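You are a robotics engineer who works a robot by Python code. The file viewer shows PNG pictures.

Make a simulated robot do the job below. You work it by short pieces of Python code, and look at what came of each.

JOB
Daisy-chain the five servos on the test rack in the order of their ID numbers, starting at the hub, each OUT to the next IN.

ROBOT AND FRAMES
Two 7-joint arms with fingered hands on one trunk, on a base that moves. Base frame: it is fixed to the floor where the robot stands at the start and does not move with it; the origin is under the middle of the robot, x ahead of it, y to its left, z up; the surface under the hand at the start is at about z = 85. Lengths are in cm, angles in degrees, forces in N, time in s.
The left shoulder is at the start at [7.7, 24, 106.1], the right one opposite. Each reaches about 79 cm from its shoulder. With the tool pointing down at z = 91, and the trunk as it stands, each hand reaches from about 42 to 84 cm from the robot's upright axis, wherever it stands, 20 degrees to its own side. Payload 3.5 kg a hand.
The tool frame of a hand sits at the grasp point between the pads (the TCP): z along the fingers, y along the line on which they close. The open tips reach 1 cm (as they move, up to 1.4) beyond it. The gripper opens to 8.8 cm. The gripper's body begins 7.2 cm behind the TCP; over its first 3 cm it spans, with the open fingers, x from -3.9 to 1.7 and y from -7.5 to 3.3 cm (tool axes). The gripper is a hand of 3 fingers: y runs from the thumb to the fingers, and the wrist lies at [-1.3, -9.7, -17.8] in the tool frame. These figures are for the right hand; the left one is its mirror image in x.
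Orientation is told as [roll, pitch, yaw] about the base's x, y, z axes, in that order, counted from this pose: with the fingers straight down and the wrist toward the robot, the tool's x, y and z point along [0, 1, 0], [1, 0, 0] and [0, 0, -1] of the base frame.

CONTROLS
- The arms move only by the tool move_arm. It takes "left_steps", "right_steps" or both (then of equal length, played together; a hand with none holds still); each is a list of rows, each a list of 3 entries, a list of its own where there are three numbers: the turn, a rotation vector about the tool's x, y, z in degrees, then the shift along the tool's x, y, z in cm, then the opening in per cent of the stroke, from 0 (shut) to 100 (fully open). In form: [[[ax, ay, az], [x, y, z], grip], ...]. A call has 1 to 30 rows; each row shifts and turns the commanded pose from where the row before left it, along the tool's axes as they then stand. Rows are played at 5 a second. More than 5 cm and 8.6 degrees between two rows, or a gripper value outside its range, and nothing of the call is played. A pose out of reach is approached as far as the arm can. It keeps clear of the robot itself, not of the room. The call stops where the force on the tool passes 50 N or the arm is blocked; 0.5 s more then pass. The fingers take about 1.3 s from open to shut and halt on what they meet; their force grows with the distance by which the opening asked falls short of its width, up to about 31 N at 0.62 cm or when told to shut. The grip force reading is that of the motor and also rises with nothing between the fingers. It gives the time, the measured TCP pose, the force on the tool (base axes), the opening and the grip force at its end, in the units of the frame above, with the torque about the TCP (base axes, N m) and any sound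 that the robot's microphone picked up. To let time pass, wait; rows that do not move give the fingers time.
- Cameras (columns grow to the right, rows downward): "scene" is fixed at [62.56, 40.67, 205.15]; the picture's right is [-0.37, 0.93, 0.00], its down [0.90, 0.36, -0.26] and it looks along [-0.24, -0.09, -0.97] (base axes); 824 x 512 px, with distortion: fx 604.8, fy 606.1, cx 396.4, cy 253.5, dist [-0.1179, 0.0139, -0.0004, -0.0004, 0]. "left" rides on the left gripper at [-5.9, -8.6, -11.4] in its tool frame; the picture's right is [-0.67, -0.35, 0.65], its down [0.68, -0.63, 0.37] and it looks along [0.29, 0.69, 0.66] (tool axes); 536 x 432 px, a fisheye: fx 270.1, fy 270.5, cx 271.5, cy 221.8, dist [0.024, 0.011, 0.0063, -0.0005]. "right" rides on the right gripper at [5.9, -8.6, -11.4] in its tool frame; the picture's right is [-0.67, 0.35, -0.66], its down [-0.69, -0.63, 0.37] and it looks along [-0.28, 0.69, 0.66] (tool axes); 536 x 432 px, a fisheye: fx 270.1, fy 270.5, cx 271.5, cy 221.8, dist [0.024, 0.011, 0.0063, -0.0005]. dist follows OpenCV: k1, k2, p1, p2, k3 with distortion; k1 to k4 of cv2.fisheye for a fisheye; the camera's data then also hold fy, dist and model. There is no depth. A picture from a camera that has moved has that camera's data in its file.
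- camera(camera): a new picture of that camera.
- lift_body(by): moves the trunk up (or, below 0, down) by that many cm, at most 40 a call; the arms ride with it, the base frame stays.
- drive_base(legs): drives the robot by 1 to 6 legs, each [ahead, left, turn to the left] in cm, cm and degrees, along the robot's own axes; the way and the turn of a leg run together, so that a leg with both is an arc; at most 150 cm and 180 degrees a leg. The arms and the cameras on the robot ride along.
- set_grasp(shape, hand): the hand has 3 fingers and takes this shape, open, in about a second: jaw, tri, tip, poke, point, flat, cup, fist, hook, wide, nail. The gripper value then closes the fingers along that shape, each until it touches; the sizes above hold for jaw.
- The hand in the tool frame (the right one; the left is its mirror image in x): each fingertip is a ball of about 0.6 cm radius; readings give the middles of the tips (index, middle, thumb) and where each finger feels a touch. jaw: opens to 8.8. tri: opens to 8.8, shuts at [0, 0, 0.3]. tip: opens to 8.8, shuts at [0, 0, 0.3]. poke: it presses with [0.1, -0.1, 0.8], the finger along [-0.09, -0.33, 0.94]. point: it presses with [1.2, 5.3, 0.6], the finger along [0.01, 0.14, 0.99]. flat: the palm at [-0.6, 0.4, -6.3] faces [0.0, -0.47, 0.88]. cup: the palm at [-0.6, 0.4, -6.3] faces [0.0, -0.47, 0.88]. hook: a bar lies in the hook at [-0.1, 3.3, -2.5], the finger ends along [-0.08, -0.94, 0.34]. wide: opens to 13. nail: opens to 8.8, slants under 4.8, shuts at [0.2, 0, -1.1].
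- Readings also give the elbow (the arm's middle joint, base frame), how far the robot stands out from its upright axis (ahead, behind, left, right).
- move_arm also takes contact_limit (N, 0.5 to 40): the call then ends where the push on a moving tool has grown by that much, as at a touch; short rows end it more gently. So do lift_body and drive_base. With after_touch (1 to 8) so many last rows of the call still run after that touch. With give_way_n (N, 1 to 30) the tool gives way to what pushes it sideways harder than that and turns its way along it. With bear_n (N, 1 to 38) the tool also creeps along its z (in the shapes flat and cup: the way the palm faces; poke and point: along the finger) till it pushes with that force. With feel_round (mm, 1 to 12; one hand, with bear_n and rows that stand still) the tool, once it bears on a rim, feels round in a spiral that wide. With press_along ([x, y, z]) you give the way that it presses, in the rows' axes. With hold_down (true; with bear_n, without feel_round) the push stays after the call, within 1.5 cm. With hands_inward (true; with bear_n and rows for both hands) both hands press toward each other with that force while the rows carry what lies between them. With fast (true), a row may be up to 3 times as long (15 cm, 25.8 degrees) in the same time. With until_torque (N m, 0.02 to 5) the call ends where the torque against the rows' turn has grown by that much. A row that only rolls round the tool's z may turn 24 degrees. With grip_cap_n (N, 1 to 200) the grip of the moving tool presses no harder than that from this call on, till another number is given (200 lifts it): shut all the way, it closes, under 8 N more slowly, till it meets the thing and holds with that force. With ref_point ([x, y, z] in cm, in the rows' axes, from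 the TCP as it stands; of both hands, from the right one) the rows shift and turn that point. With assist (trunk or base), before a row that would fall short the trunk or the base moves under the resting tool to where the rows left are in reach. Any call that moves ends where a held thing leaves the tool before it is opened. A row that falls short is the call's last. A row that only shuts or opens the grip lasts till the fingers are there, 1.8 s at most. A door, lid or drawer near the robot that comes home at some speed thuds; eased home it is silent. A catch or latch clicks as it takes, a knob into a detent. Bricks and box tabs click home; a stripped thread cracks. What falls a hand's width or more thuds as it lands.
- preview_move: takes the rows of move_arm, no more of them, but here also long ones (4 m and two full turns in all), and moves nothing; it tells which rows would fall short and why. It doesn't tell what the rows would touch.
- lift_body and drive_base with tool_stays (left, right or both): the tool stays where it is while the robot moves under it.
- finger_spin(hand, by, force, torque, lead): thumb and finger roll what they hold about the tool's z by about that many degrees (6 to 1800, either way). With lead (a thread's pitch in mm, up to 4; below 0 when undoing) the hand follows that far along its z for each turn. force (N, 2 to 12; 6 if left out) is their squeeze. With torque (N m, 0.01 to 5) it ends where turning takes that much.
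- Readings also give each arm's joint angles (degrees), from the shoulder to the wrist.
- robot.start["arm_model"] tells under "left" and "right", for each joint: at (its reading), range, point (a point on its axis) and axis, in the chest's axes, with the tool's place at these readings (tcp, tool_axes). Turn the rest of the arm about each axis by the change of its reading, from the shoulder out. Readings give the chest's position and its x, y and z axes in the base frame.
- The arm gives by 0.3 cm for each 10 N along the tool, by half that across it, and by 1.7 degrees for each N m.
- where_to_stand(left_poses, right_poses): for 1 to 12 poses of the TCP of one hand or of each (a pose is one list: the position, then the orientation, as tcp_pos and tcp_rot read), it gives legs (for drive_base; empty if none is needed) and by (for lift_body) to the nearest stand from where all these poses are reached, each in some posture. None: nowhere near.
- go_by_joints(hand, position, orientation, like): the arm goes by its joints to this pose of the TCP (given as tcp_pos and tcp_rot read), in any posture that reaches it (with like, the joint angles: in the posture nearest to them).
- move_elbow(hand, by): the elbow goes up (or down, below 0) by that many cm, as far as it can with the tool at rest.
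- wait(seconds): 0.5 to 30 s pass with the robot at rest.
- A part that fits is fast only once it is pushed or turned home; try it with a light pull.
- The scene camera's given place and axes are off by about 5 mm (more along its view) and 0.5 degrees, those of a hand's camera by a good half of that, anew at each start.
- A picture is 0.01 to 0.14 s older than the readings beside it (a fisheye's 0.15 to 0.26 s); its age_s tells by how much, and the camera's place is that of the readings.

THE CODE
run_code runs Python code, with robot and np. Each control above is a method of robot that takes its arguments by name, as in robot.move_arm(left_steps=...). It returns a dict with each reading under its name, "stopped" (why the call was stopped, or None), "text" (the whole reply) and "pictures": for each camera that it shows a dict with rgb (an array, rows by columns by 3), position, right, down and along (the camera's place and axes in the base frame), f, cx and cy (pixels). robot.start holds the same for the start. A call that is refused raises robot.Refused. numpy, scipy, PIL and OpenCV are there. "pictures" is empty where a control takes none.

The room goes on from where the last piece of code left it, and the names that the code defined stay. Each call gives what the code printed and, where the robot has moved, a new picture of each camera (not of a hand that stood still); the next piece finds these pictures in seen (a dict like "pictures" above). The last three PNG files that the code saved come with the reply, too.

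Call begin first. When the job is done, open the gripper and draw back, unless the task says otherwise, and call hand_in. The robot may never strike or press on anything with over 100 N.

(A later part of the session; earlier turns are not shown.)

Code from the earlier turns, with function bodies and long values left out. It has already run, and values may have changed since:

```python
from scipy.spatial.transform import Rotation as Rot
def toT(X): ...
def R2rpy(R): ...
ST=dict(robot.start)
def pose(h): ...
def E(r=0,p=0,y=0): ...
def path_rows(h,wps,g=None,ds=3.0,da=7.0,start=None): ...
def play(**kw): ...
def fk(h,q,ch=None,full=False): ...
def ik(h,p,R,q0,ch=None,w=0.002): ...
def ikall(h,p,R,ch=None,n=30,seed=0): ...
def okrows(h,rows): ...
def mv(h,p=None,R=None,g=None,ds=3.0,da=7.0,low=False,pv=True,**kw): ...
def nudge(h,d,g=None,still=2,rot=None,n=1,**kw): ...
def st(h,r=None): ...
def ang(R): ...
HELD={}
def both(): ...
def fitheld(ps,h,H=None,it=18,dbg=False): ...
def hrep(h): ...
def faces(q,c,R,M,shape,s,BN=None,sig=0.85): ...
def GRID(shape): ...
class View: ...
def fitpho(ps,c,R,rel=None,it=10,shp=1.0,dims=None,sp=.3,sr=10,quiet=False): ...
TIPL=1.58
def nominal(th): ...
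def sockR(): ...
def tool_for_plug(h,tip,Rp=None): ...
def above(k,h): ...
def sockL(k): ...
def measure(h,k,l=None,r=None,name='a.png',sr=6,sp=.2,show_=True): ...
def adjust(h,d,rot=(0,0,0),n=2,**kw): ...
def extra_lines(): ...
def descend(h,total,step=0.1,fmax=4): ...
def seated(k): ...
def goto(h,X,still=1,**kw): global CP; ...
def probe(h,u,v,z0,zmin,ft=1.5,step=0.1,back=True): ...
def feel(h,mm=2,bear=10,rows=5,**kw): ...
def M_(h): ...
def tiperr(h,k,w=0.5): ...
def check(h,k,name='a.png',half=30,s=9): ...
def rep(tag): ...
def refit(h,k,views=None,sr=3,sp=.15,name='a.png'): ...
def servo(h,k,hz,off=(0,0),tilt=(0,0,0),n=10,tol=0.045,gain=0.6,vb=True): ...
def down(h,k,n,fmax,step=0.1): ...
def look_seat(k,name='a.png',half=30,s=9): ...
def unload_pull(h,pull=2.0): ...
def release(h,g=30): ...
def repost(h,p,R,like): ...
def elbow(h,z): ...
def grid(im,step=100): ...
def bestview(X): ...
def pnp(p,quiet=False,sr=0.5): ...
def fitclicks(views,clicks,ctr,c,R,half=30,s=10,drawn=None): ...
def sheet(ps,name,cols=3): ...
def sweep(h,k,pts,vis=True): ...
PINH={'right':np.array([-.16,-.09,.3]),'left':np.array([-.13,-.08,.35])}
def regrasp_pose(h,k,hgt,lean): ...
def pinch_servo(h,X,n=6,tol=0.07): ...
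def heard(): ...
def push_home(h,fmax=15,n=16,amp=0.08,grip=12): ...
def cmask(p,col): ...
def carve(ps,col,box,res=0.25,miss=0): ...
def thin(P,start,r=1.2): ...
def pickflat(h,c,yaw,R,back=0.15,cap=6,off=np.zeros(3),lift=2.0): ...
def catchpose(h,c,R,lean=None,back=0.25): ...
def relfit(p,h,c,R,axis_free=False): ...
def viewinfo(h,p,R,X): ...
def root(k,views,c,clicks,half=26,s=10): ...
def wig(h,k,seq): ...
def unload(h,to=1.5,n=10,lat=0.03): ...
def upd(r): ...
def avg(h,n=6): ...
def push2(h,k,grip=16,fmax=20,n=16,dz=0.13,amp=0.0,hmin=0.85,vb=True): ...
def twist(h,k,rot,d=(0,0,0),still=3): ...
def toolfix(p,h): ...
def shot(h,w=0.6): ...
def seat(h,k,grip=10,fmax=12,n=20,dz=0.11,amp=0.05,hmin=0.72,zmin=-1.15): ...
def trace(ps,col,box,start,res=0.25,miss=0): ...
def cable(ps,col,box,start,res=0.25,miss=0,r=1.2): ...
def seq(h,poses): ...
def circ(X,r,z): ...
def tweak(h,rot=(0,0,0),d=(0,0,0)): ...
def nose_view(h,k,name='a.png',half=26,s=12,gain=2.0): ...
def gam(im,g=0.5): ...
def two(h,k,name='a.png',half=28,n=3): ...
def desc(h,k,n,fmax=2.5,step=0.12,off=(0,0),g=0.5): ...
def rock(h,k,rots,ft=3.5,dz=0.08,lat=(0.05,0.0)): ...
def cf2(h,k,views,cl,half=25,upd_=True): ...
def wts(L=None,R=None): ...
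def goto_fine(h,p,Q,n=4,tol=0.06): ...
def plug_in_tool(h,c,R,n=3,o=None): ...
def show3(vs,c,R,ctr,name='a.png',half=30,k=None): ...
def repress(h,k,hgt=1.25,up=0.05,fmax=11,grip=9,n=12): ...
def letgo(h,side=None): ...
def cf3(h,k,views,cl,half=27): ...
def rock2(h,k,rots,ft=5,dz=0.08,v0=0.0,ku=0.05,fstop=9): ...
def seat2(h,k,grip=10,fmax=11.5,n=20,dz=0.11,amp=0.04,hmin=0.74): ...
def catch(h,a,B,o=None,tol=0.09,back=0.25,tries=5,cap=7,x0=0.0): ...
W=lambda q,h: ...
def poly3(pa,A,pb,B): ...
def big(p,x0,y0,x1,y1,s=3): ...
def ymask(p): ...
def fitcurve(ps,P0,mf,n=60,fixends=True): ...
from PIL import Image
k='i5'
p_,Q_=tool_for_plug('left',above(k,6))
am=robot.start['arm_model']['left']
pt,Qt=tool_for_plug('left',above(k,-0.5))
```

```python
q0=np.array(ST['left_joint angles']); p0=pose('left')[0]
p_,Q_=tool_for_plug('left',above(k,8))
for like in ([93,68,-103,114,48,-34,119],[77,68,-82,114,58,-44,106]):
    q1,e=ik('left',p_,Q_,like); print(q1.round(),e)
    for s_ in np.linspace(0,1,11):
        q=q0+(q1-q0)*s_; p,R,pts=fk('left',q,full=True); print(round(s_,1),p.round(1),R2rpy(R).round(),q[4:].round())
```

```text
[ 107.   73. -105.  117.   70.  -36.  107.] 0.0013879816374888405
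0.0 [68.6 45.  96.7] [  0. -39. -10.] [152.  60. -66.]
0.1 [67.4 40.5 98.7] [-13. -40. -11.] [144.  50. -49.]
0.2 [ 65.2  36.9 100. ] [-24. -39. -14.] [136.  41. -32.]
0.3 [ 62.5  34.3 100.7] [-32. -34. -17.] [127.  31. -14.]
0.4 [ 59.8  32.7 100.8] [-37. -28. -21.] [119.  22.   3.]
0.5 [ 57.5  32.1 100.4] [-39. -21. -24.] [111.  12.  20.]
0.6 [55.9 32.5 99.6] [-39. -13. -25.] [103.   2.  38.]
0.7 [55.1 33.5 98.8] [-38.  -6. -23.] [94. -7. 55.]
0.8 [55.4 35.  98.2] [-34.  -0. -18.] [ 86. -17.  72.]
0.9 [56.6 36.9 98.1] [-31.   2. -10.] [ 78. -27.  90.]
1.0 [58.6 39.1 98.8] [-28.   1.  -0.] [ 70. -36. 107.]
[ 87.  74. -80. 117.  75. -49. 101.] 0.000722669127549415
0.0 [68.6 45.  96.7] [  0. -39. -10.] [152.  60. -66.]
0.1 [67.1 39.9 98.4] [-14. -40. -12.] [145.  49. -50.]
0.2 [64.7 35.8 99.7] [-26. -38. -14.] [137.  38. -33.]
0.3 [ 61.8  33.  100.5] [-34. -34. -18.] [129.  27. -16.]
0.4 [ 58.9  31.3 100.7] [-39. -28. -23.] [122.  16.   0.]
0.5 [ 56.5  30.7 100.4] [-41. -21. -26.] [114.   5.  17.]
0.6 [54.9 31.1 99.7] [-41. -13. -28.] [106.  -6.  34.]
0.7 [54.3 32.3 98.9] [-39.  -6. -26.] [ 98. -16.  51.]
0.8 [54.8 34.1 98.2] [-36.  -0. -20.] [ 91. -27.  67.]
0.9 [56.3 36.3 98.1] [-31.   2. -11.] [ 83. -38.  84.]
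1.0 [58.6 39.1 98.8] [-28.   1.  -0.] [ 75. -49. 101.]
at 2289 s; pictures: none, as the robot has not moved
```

```python
p_,Q_=tool_for_plug('left',above(k,7))
WP=[([67.5,44.5,99],E(-13,-40,-12)),([66,43.5,100],E(-26,-38,-15)),([64,42.5,100],E(-37,-29,-22)),([62,41.5,100],E(-40,-14,-27)),([60.5,40.5,99.5],E(-35,-1,-19)),(p_,Q_)]
WP=[(np.array(a,float),b) for a,b in WP]
rows=path_rows('left',WP,None,2,4.5); print(len(rows),okrows('left',rows))
q=q0.copy(); pp,RR=pose('left')
for a,b in WP:
    for s_ in (.25,.5,.75,1):
        Ri=Rot.from_rotvec(Rot.from_matrix(b@RR.T).as_rotvec()*s_).as_matrix()@RR; q,e=ik('left',pp+(a-pp)*s_,Ri,q)
    pp,RR=a,b; print(q.round(),round(e,2),np.linalg.norm(a-above('o4',1)).round(1))
```

```text
26 (True, 'every row is in reach')
[  97.   72. -110.  110.  142.   41.  -48.] 0.0 12.4
[ 84.  77. -93. 106. 123.  20. -19.] 0.0 12.7
[ 56.  70. -51.  97. 136. -21. -15.] 0.0 12.6
[ 67.  71. -60.  94. 141. -37.   1.] 0.0 12.8
[ 85.  74. -80. 102. 120. -34.  37.] 0.0 12.8
[ 88.  73. -83. 117.  73. -47. 102.] 0.0 12.5
at 2289 s; pictures: scene
```

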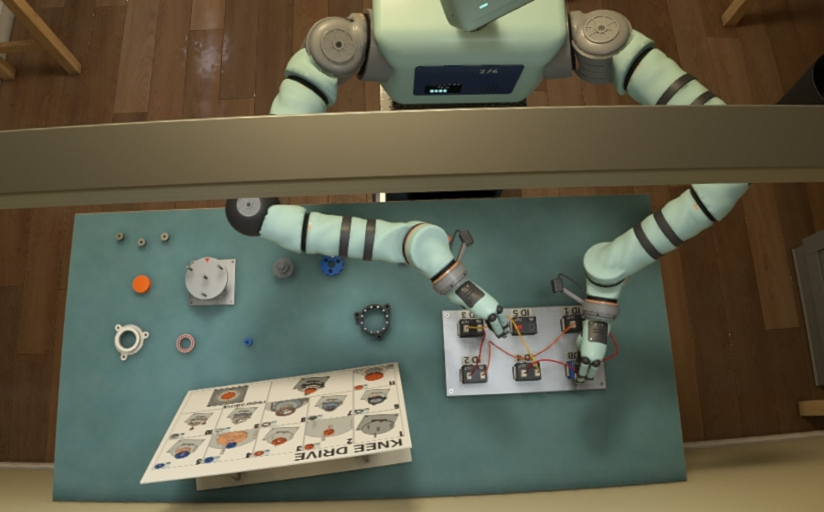

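```python
r_=play(left_steps=rows); print(r_['stopped']); st('left'); print(ST['left_joint angles'],toT(ST['left_elbow']))
l=shot('left',0.5);r=shot('right',0)
Image.fromarray(np.hstack([l['rgb'],r['rgb']])).save('a.png')
```

```text
None
[58.6  39.04 97.93] [-28.    0.7  -0.5] F [ 0.45  0.02 -0.1 ] open 0.57 g 7.1 tips [-0.15  0.75  0.42  0.05 -1.1   0.16] ['left_touch: [[-0.06, 0.56, 0.34], -, [0.0, -0.66, 0.28]]']
[79.4, 72.3, -71.6, 117.6, 74.8, -53.3, 99.6] [ 33.15  72.75 117.18]
at 2296 s; pictures: scene, left, a.png
```

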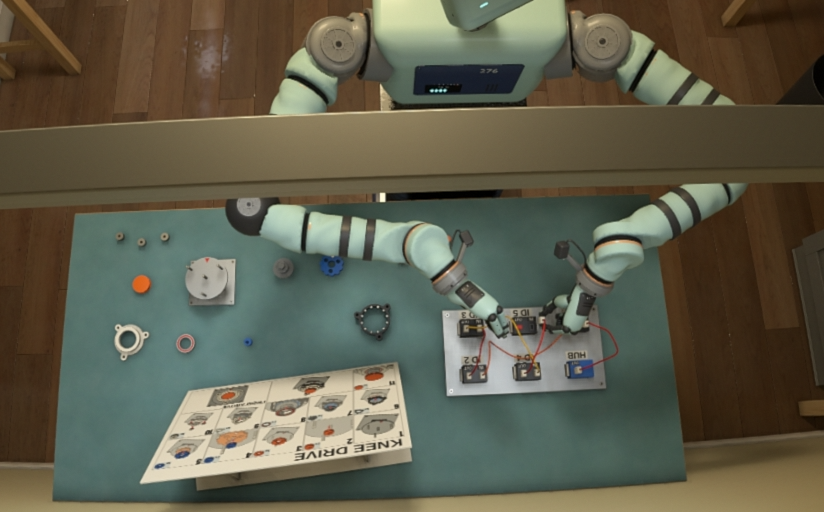

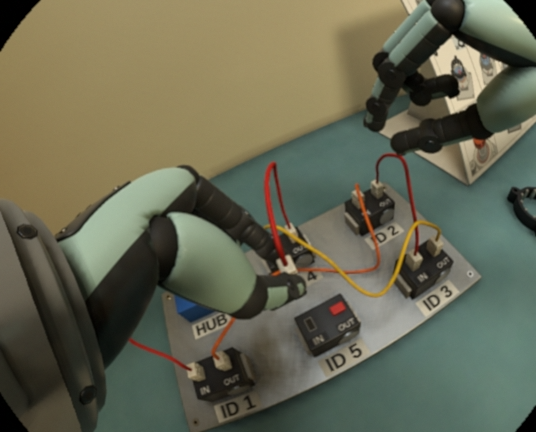

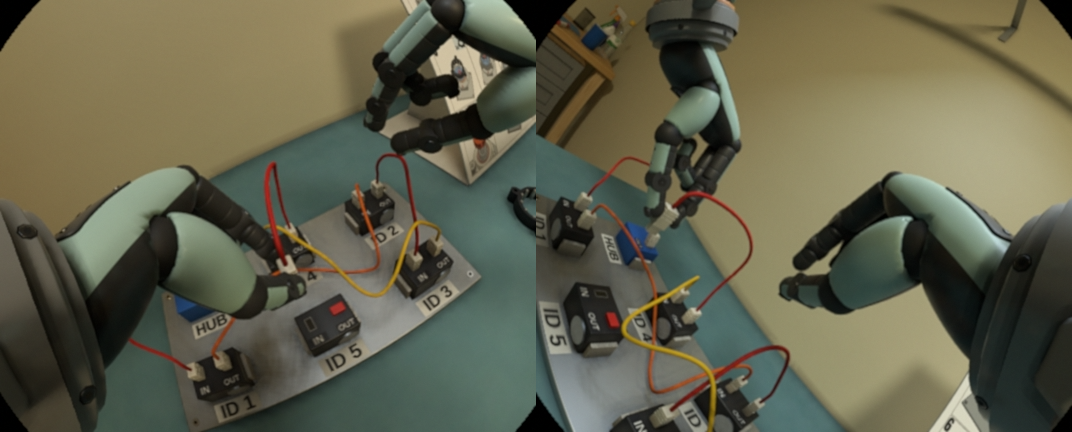

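```python
p_,Q_=tool_for_plug('left',above(k,2.5)); mv('left',p_,Q_,ds=1.2); st('left')
mv('right',[61.5,31.8,100.3],E(0,-44,44),ds=1.5,da=4); st('right')
a1=pnp(avg('right',4))
mv('right',[61.5,32,100.3],E(0,-44,18),ds=1.5,da=4); st('right'); print(toT(ST['right_elbow']),ST['right_joint angles'])
a2=pnp(avg('right',4)); a3=pnp(avg('left',3))
t,Q=toolfix(a3,'left'); cg,Rg=t+Q@HELD['left'][0],Q@HELD['left'][1]
c,R=fitpho([a1,a2,a3],cg,Rg,shp=.15,sp=.2,sr=6,it=14,quiet=True); print(c-cg,ang(R),ang(Rg))
show3([a1,a2,a3],c,R,cg)
```

```text
[58.33 39.19 93.23] [-28.1   0.8  -0. ] F [-0.13 -0.05  0.4 ] open 0.57 g 7.1 tips [-0.15  0.75  0.42  0.05 -1.1   0.16] ['left_touch: [[-0.05, 0.61, 0.43], -, [0.03, -0.57, 0.34]]']
[ 61.53  31.72 100.31] [  0.5 -43.9  43.6] F [-0.31  0.79 -0.5 ] open 0.47 g 0.1 tips [ 0.09  0.87  0.38  0.02 -1.09  0.31] ['left_touch: [[-0.11, 0.63, 0.44], -, [-0.07, -0.58, 0.33]]']
pnp right ['i5', 'Ti1', 'To1', 'To4', 'Ti5', 'To5'] [-0.06 -0.13 -0.02 -0.1   0.03  0.05] rms 0.12
[ 61.39  32.25 100.47] [ -0.4 -43.8  18.3] F [ 0.01 -0.22 -0.8 ] open 0.47 g 0.1 tips [ 0.09  0.87  0.38  0.02 -1.09  0.31] ['left_touch: [[-0.09, 0.48, 0.41], -, [-0.04, -0.6, 0.31]]']
[ 41.3   -3.49 104.82] [72.4, 29.5, -67.9, 110.3, 17.3, -88.9, 107.5]
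pnp right ['i5', 'LH', 'Ti4', 'Ti5', 'To5'] [-0.01  0.06 -0.03 -0.02  0.07  0.01] rms 0.08
pnp left ['L3', 'L5', 'Ti1', 'To1', 'To2', 'Ti3', 'To3', 'To4', 'Ti5', 'To5'] [ 0.08  0.04  0.06  0.01  0.03 -0.08] rms 0.07
[ 0.03 -0.18  0.2 ] [ 4.79 -0.5  -2.93] [-0.2  -0.04  0.79]
at 2301 s; pictures: scene, right, left, a.png
```

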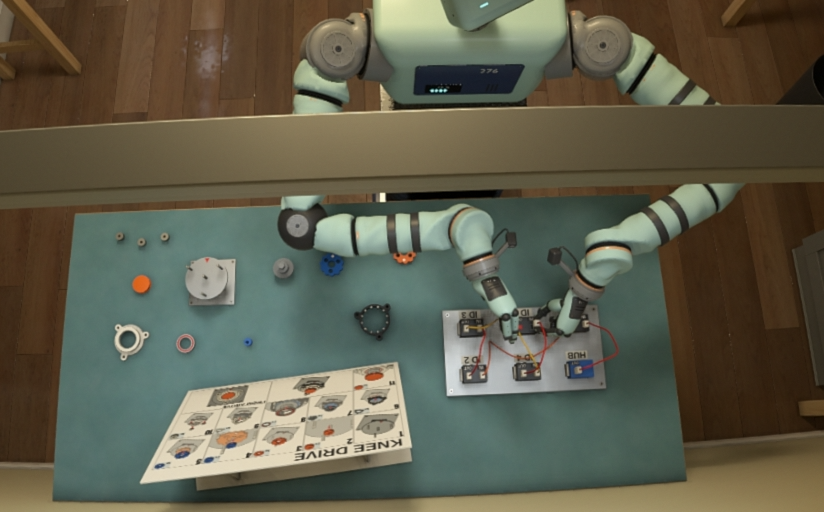

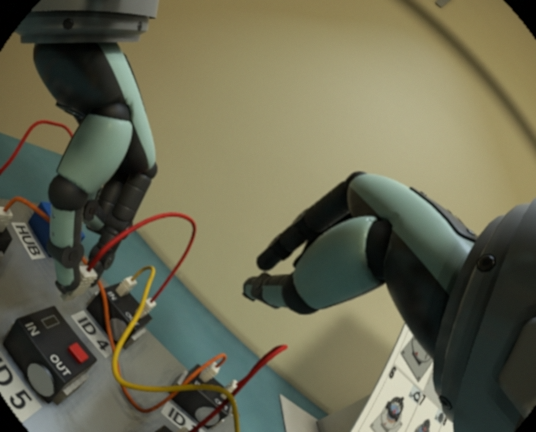

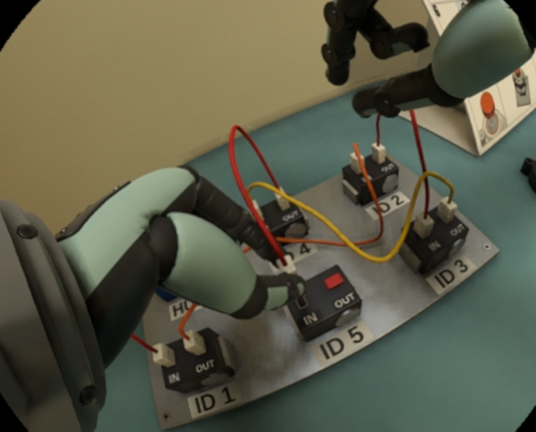

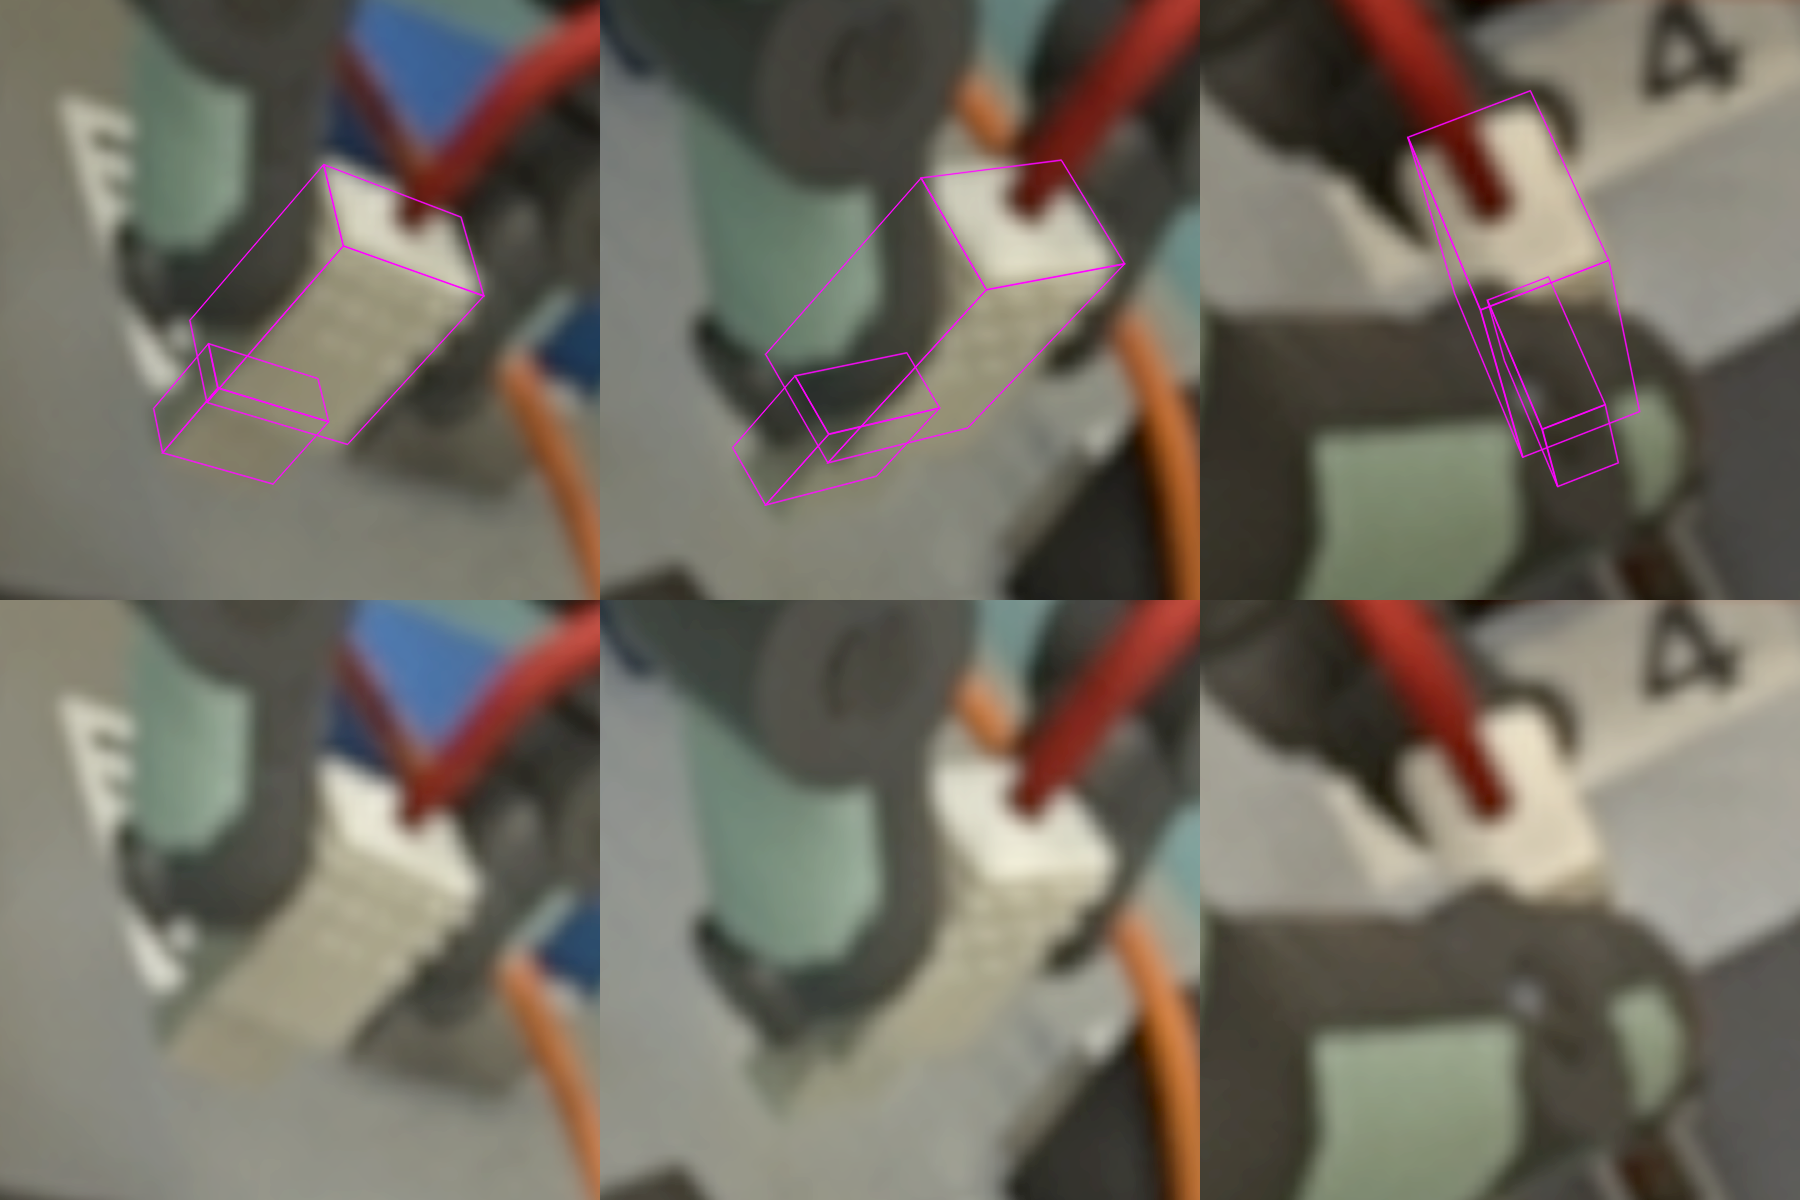

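```python
print('pinch in plug',R.T@(t+Q@PINH['left']-c))
HELD['left']=(Q.T@(c-t),Q.T@R); tweak('left',rot=(0,0,1.5)); hrep('left')
elbow('right',112)
servo('left',k,0.8,gain=.8,tol=.08)
a2=pnp(avg('right',5))
mv('right',[61.5,31.8,100.3],E(0,-44,44),ds=1.5,da=4); st('right')
a1=pnp(avg('right',5)); a3=pnp(avg('left',3))
t,Q=toolfix(a3,'left'); cg,Rg=t+Q@HELD['left'][0],Q@HELD['left'][1]
c,R=fitpho([a1,a2,a3],cg,Rg,shp=.15,sp=.15,sr=5,it=14,quiet=True); print(c-cg,ang(R),ang(Rg),c+TIPL*R[:,2]-above(k,0),R.T@(t+Q@PINH['left']-c))
show3([a1,a2,a3],c,R,above(k,1.7),k=k)
```

```text
pinch in plug [ 0.03 -0.09 -0.17]
left c [-0.07  0.01  0.51] nose [0.54 0.02 0.84] wide [-0.03  1.   -0.01] tip [0.78 0.05 1.83] tool rpy for plug down [-32.85   1.34   1.38]
right elbow [ 43.03  -3.32 111.2 ] [84.7, 33.0, -81.4, 110.3, 22.3, -90.8, 122.9] None
err [-0.03  0.1   2.54] ang [ 4.78 -0.53 -2.  ] F [ 0.19  0.68 -0.8 ]
err [0.05 0.02 1.12] ang [0.16 0.22 0.27] F [-0.53  0.78  0.1 ]
err [ 0.06 -0.08  0.96] ang [0.16 0.28 0.26] F [-0.05  0.89  0.  ]
err [-0.02 -0.08  0.78] ang [0.19 0.23 0.27] F [-1.2  -0.24 -0.6 ]
err [-0.1   0.01  0.81] ang [0.19 0.31 0.26] F [0.44 0.25 0.6 ]
err [0.01 0.01 0.74] ang [0.16 0.26 0.26] F [-0.17 -0.14 -0.4 ]
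pnp right ['Ti4', 'Ti5', 'To5'] [ 0.02  0.07 -0.11  0.01  0.03 -0.02] rms 0.05
[ 61.58  31.62 100.1 ] [  0.1 -44.2  43.7] F [-0.75 -0.22  1.2 ] open 0.47 g 0.1 tips [ 0.09  0.87  0.38  0.02 -1.09  0.31] ['left_touch: [[-0.08, 0.6, 0.35], -, [-0.11, -0.6, 0.33]]']
pnp right ['L5', 'Ti1', 'To1', 'To4', 'Ti5', 'To5'] [ 0.01  0.03 -0.12 -0.18  0.01  0.03] rms 0.18
pnp left ['L2', 'L3', 'L5', 'Ti1', 'To1', 'To2', 'Ti3', 'To3', 'To4', 'Ti5', 'To5'] [ 0.06  0.01  0.14 -0.02  0.03  0.04] rms 0.1
[-0.02 -0.04 -0.02] [-1.24  1.28 -0.53] [0.21 0.28 0.86] [-0.03 -0.09  0.73] [ 0.07 -0.07 -0.2 ]
at 2312 s; pictures: scene, right, left, a.png
```

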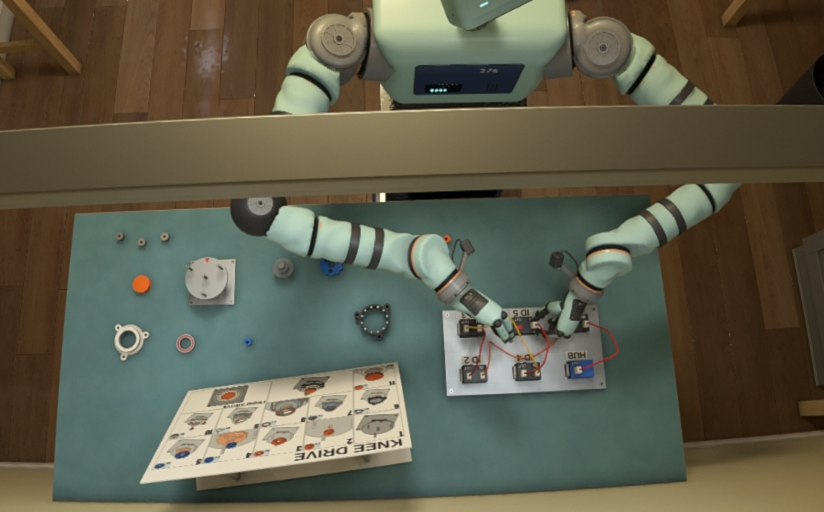

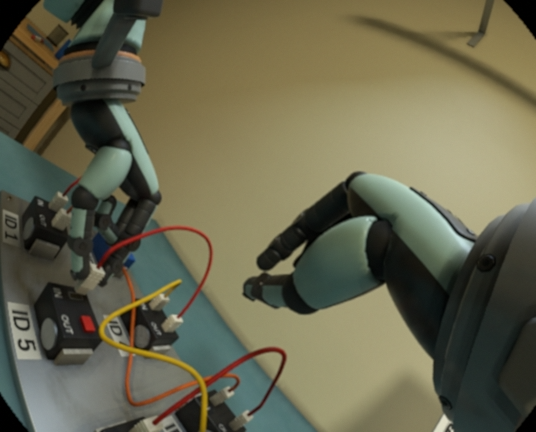

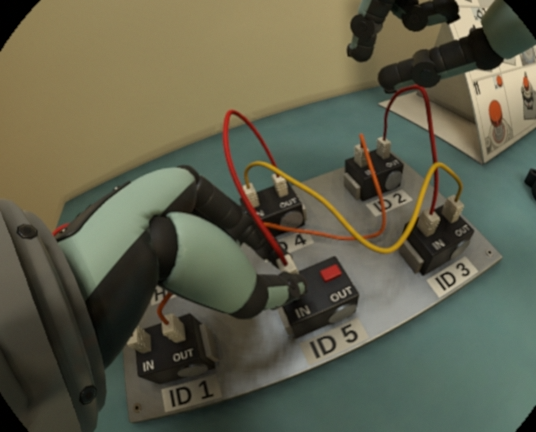

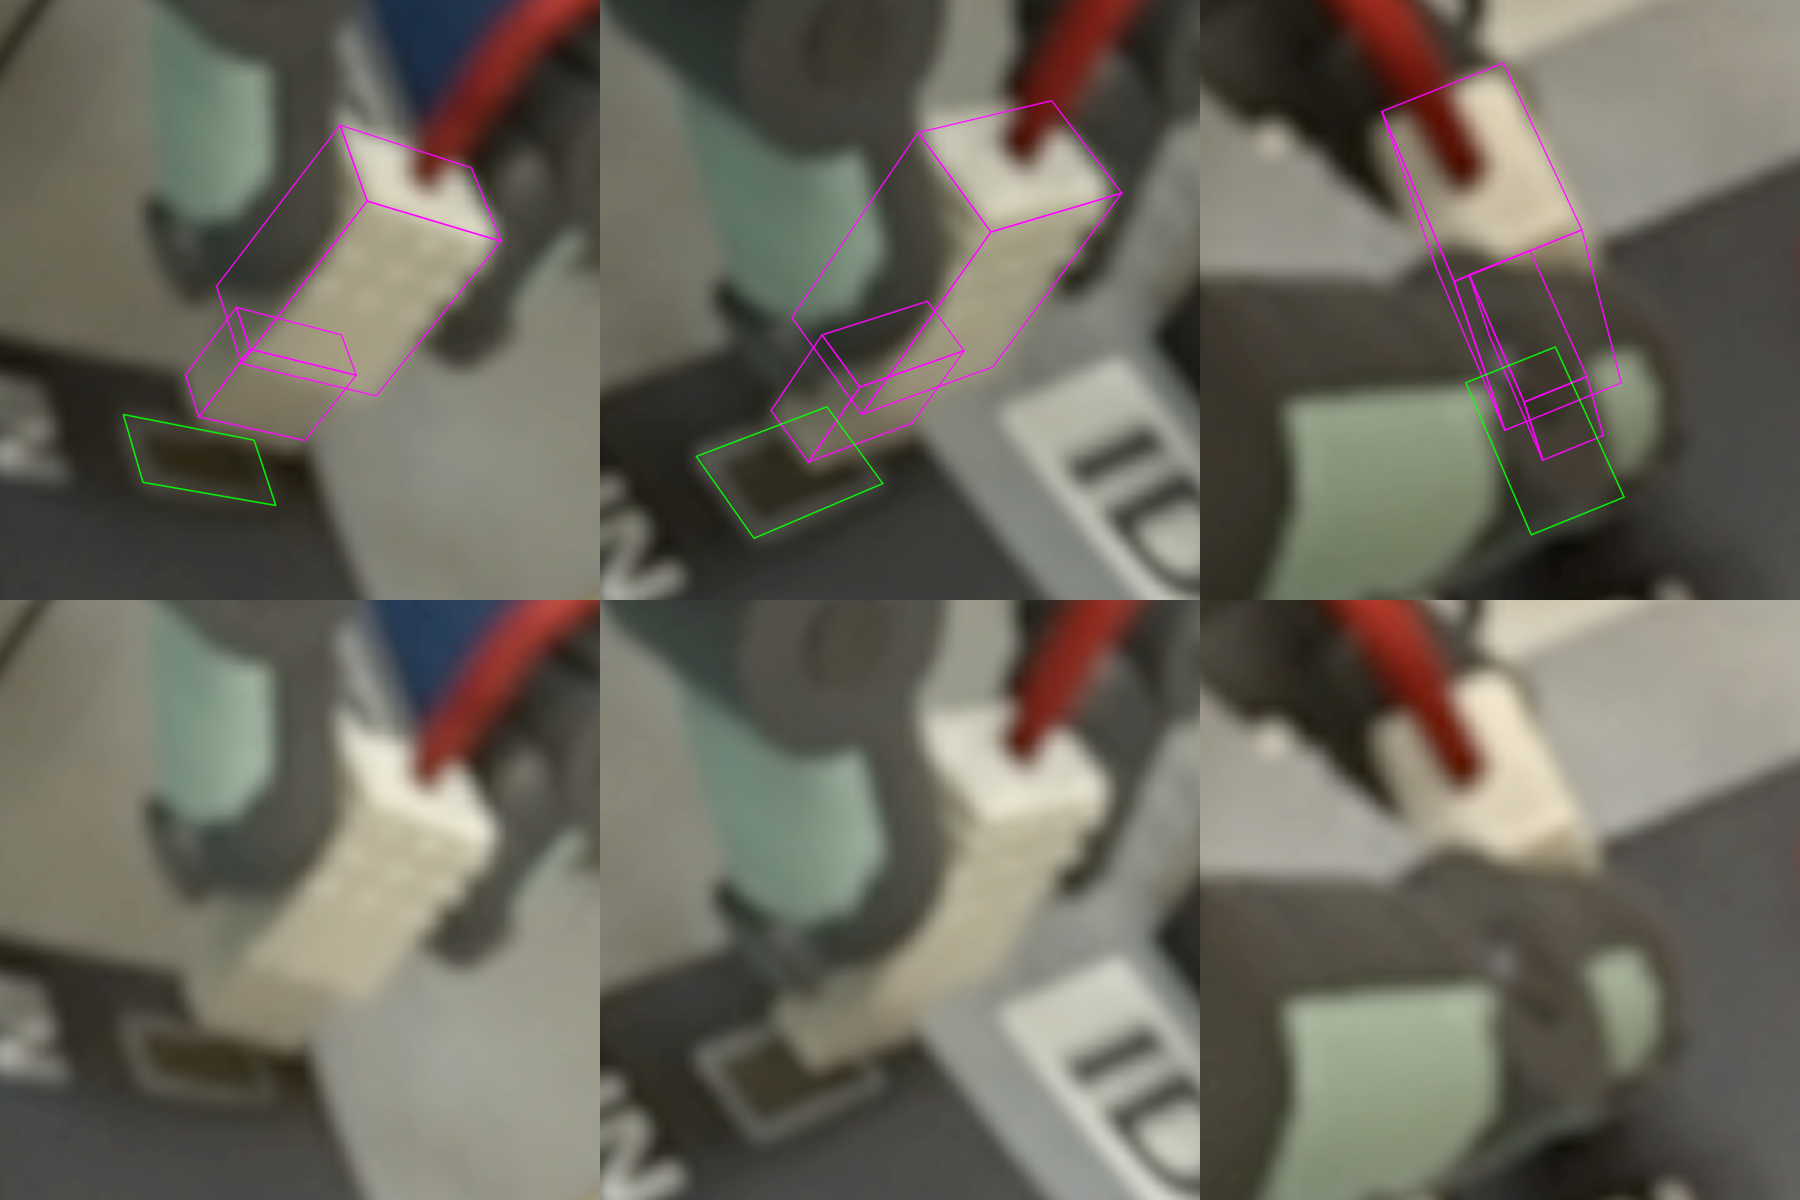

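```python
HELD['left']=(Q.T@(c-t),Q.T@R); tweak('left',rot=(0,0,1.3),d=(0,-0.03,-0.02))
mv('right',[61.5,32,100.3],E(0,-44,24),ds=1.5,da=4); print(toT(ST['right_elbow']))
servo('left',k,0.33,gain=.6,tol=.04)
l,q=two('left',k,half=27)
```

```text
[ 42.43  -5.12 112.78]
err [-0.04 -0.11  0.71] ang [-1.26  1.24  0.17] F [0.3  0.19 0.4 ]
err [ 0.01 -0.03  0.36] ang [ 0.11 -0.24 -0.35] F [ 0.01 -0.22  0.5 ]
tip [ 0.01 -0.03  0.36] [ 0.1  -0.21 -0.34] F [ 0.73 -0.32 -0.1 ]
at 2316 s; pictures: scene, right, left, a.png
```

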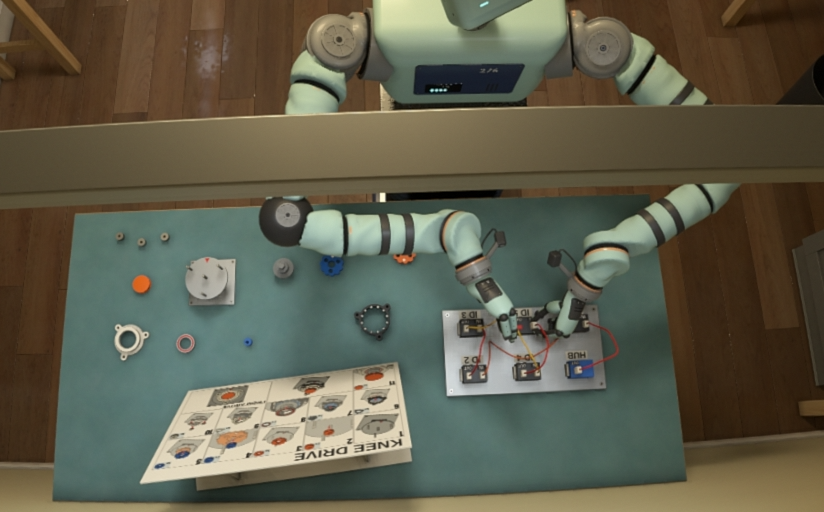

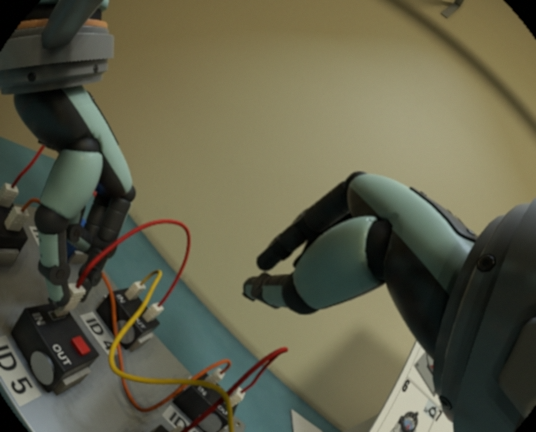

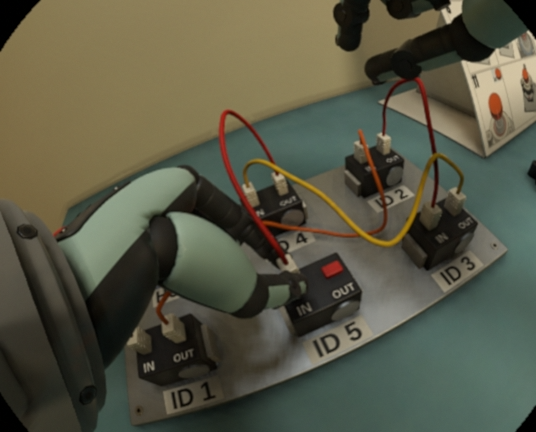

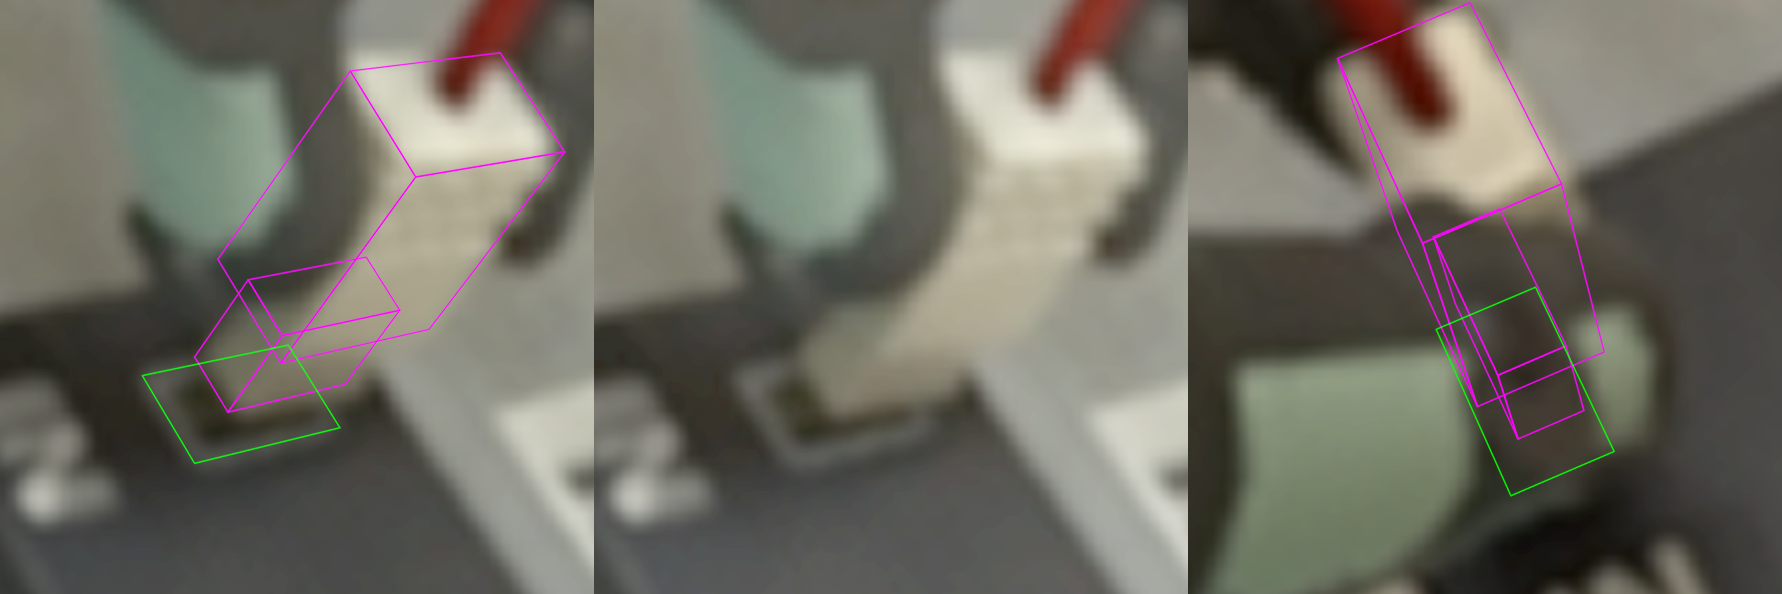

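```python
tweak('left',rot=(-1.5,0,0),d=(0,-0.005,0))
servo('left',k,0.17,(0,0.01),tol=.03,n=12)
l,q=two('left',k,half=27,name='b.png')
desc('left',k,8,fmax=1.8,off=(0,0.01),step=.1,g=.4)
l,q=two('left',k,half=27)
```

```text
err [ 0.01 -0.08  0.36] ang [-1.4  -0.22 -0.34] F [-0.23  0.21  1.1 ]
err [ 0.03 -0.04  0.21] ang [-0.05 -0.1   0.17] F [-0.05 -0.85  0.3 ]
err [ 0.04 -0.03  0.21] ang [-0.04 -0.16  0.17] F [ 0.67  0.03 -1.1 ]
err [-0.04  0.05  0.19] ang [-0.03 -0.19  0.18] F [ 0.29 -0.34  0.  ]
err [-0.03  0.04  0.23] ang [-0.03 -0.19  0.18] F [-0.07  0.58  0.  ]
err [-0.02  0.02  0.16] ang [-0.04 -0.21  0.18] F [ 0.02 -0.45  0.8 ]
tip [-0.02  0.02  0.16] [-0.04 -0.21  0.18] F [-0.1   0.26 -0.2 ]
tip [ 0.06 -0.    0.05] F [-0.05 -0.47  0.08]
tip [ 0.01 -0.01 -0.01] F [0.5  0.29 0.9 ]
tip [ 0.03  0.03 -0.11] F [-0.03  0.16  1.59]
tip [ 0.02  0.02 -0.18] F [0.1  0.32 2.54]
tip [ 0.02  0.02 -0.18] [-0.05 -0.18  0.17] F [0.38 0.38 1.4 ]
at 2330 s; pictures: scene, left, b.png, a.png
```

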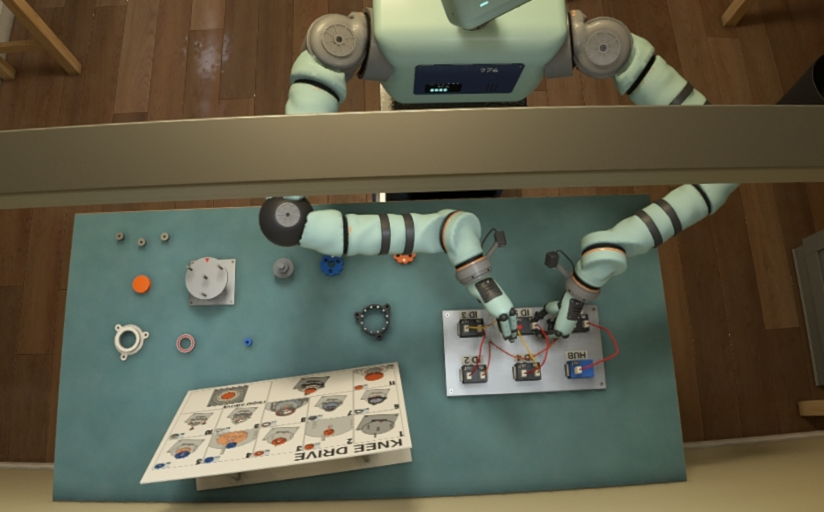

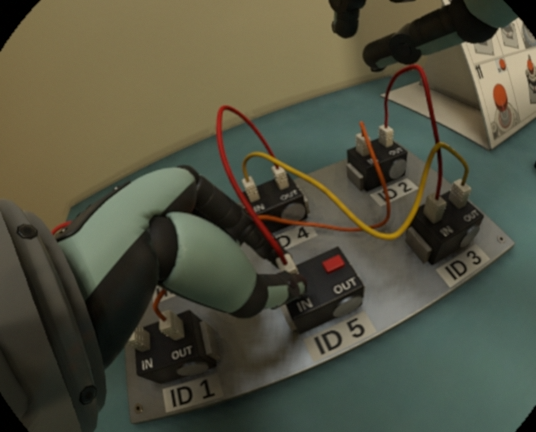

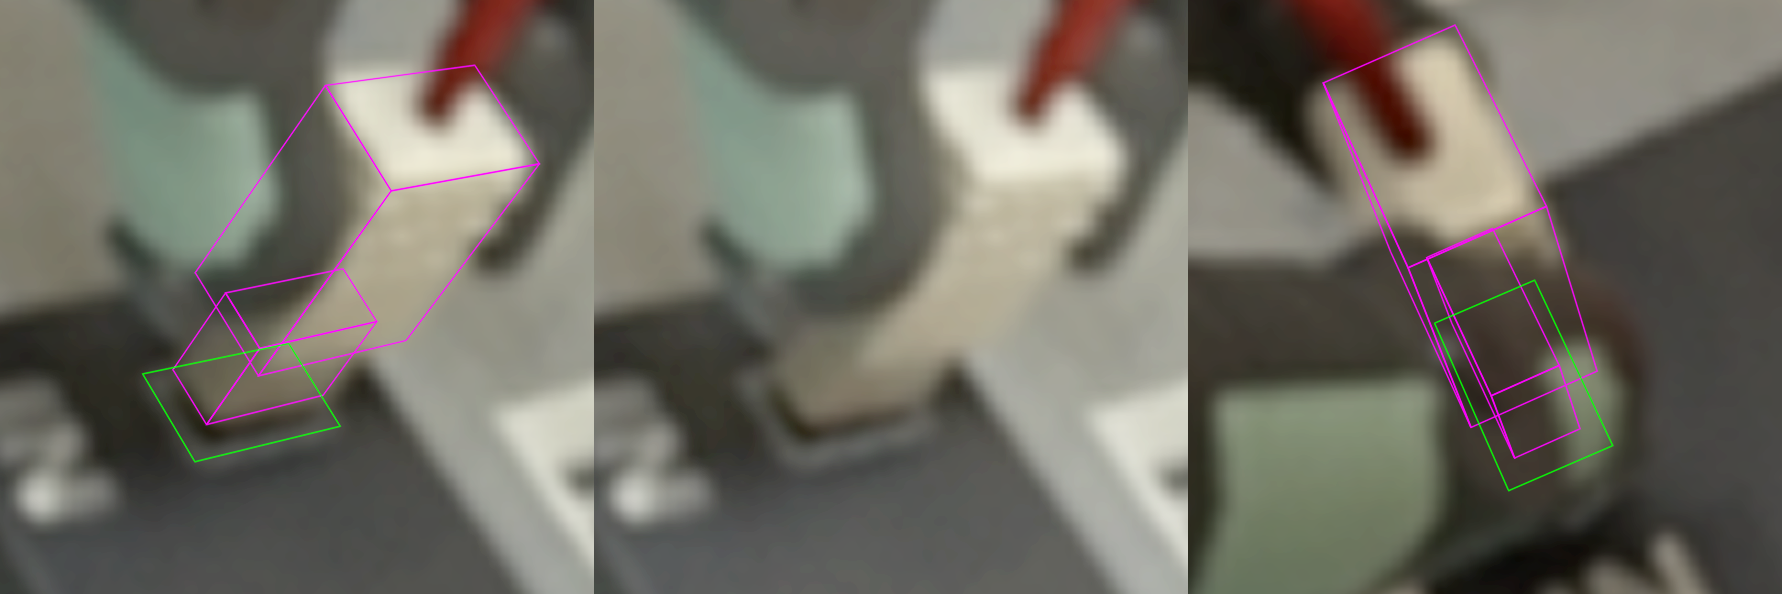

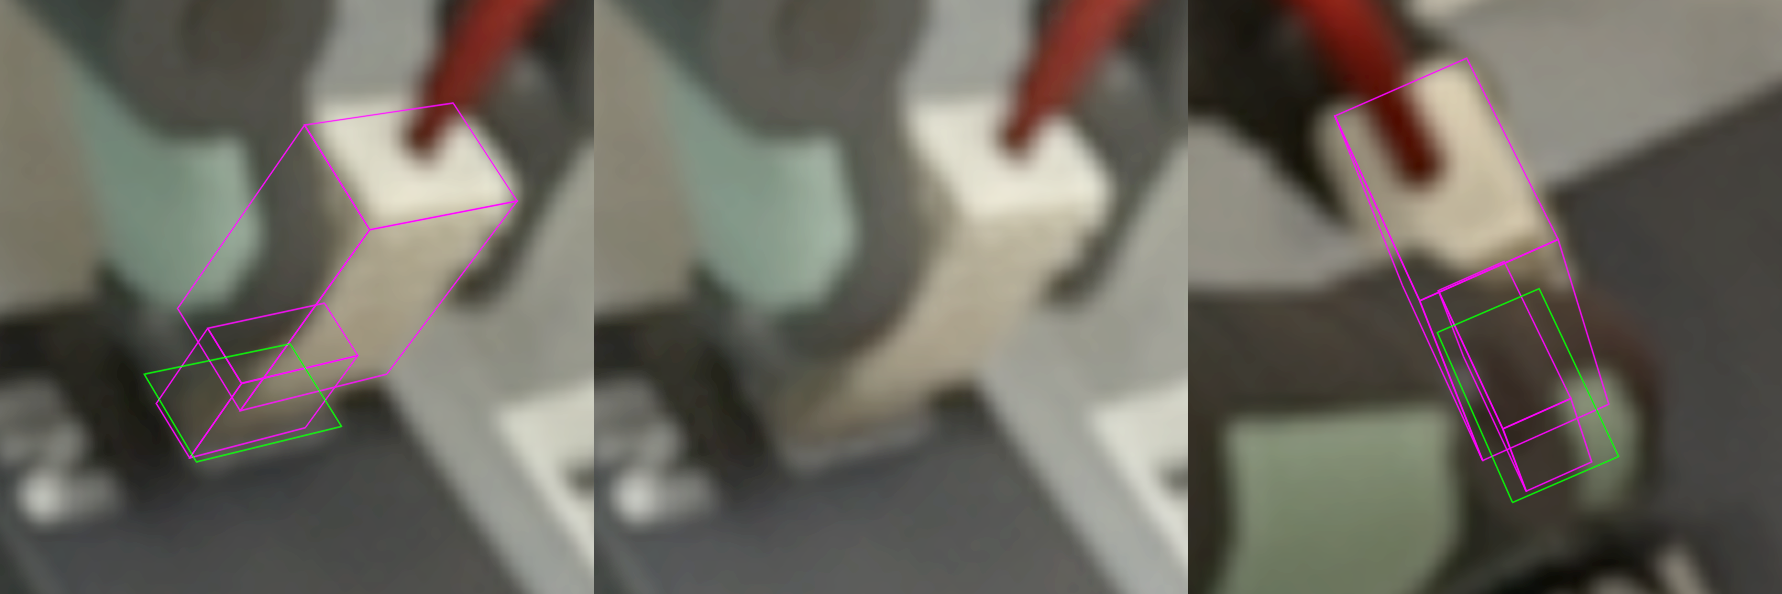

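```python
nudge('left',[0,0,0],still=1,grip_cap_n=8)
rock2('left',k,[(0,0,2),(0,0,-2),(0,-1.5,-2),(0,1.5,2),(0,1.5,0),(0,-1.5,0)],ft=5,v0=0.01)
l,q=two('left',k,half=27)
```

```text
(0, 0, 2) tip [-0.03  0.04 -0.2 ] [-0.1 -0.1  2.2] F [ 0.43 -0.13  2.15]
(0, 0, -2) tip [-0.02  0.03 -0.24] [-0.1 -0.2  0.5] F [0.34 0.32 3.  ]
(0, -1.5, -2) tip [ 0.04  0.02 -0.3 ] [-0.2 -1.5 -1.9] F [0.03 0.05 4.12]
(0, 1.5, 2) tip [ 0.01  0.04 -0.37] [-0.3 -0.1  0.1] F [0.51 0.66 5.01]
(0, 1.5, 0) tip [ 0.04 -0.07 -0.37] [-0.3  1.4  0.1] F [0.25 0.45 3.81]
(0, -1.5, 0) tip [ 0.06  0.03 -0.4 ] [-0.1  0.1  0. ] F [0.64 0.37 3.98]
tip [ 0.06  0.03 -0.4 ] [-0.14  0.09  0.01] F [1.03 0.86 3.9 ]
at 2338 s; pictures: scene, a.png
```

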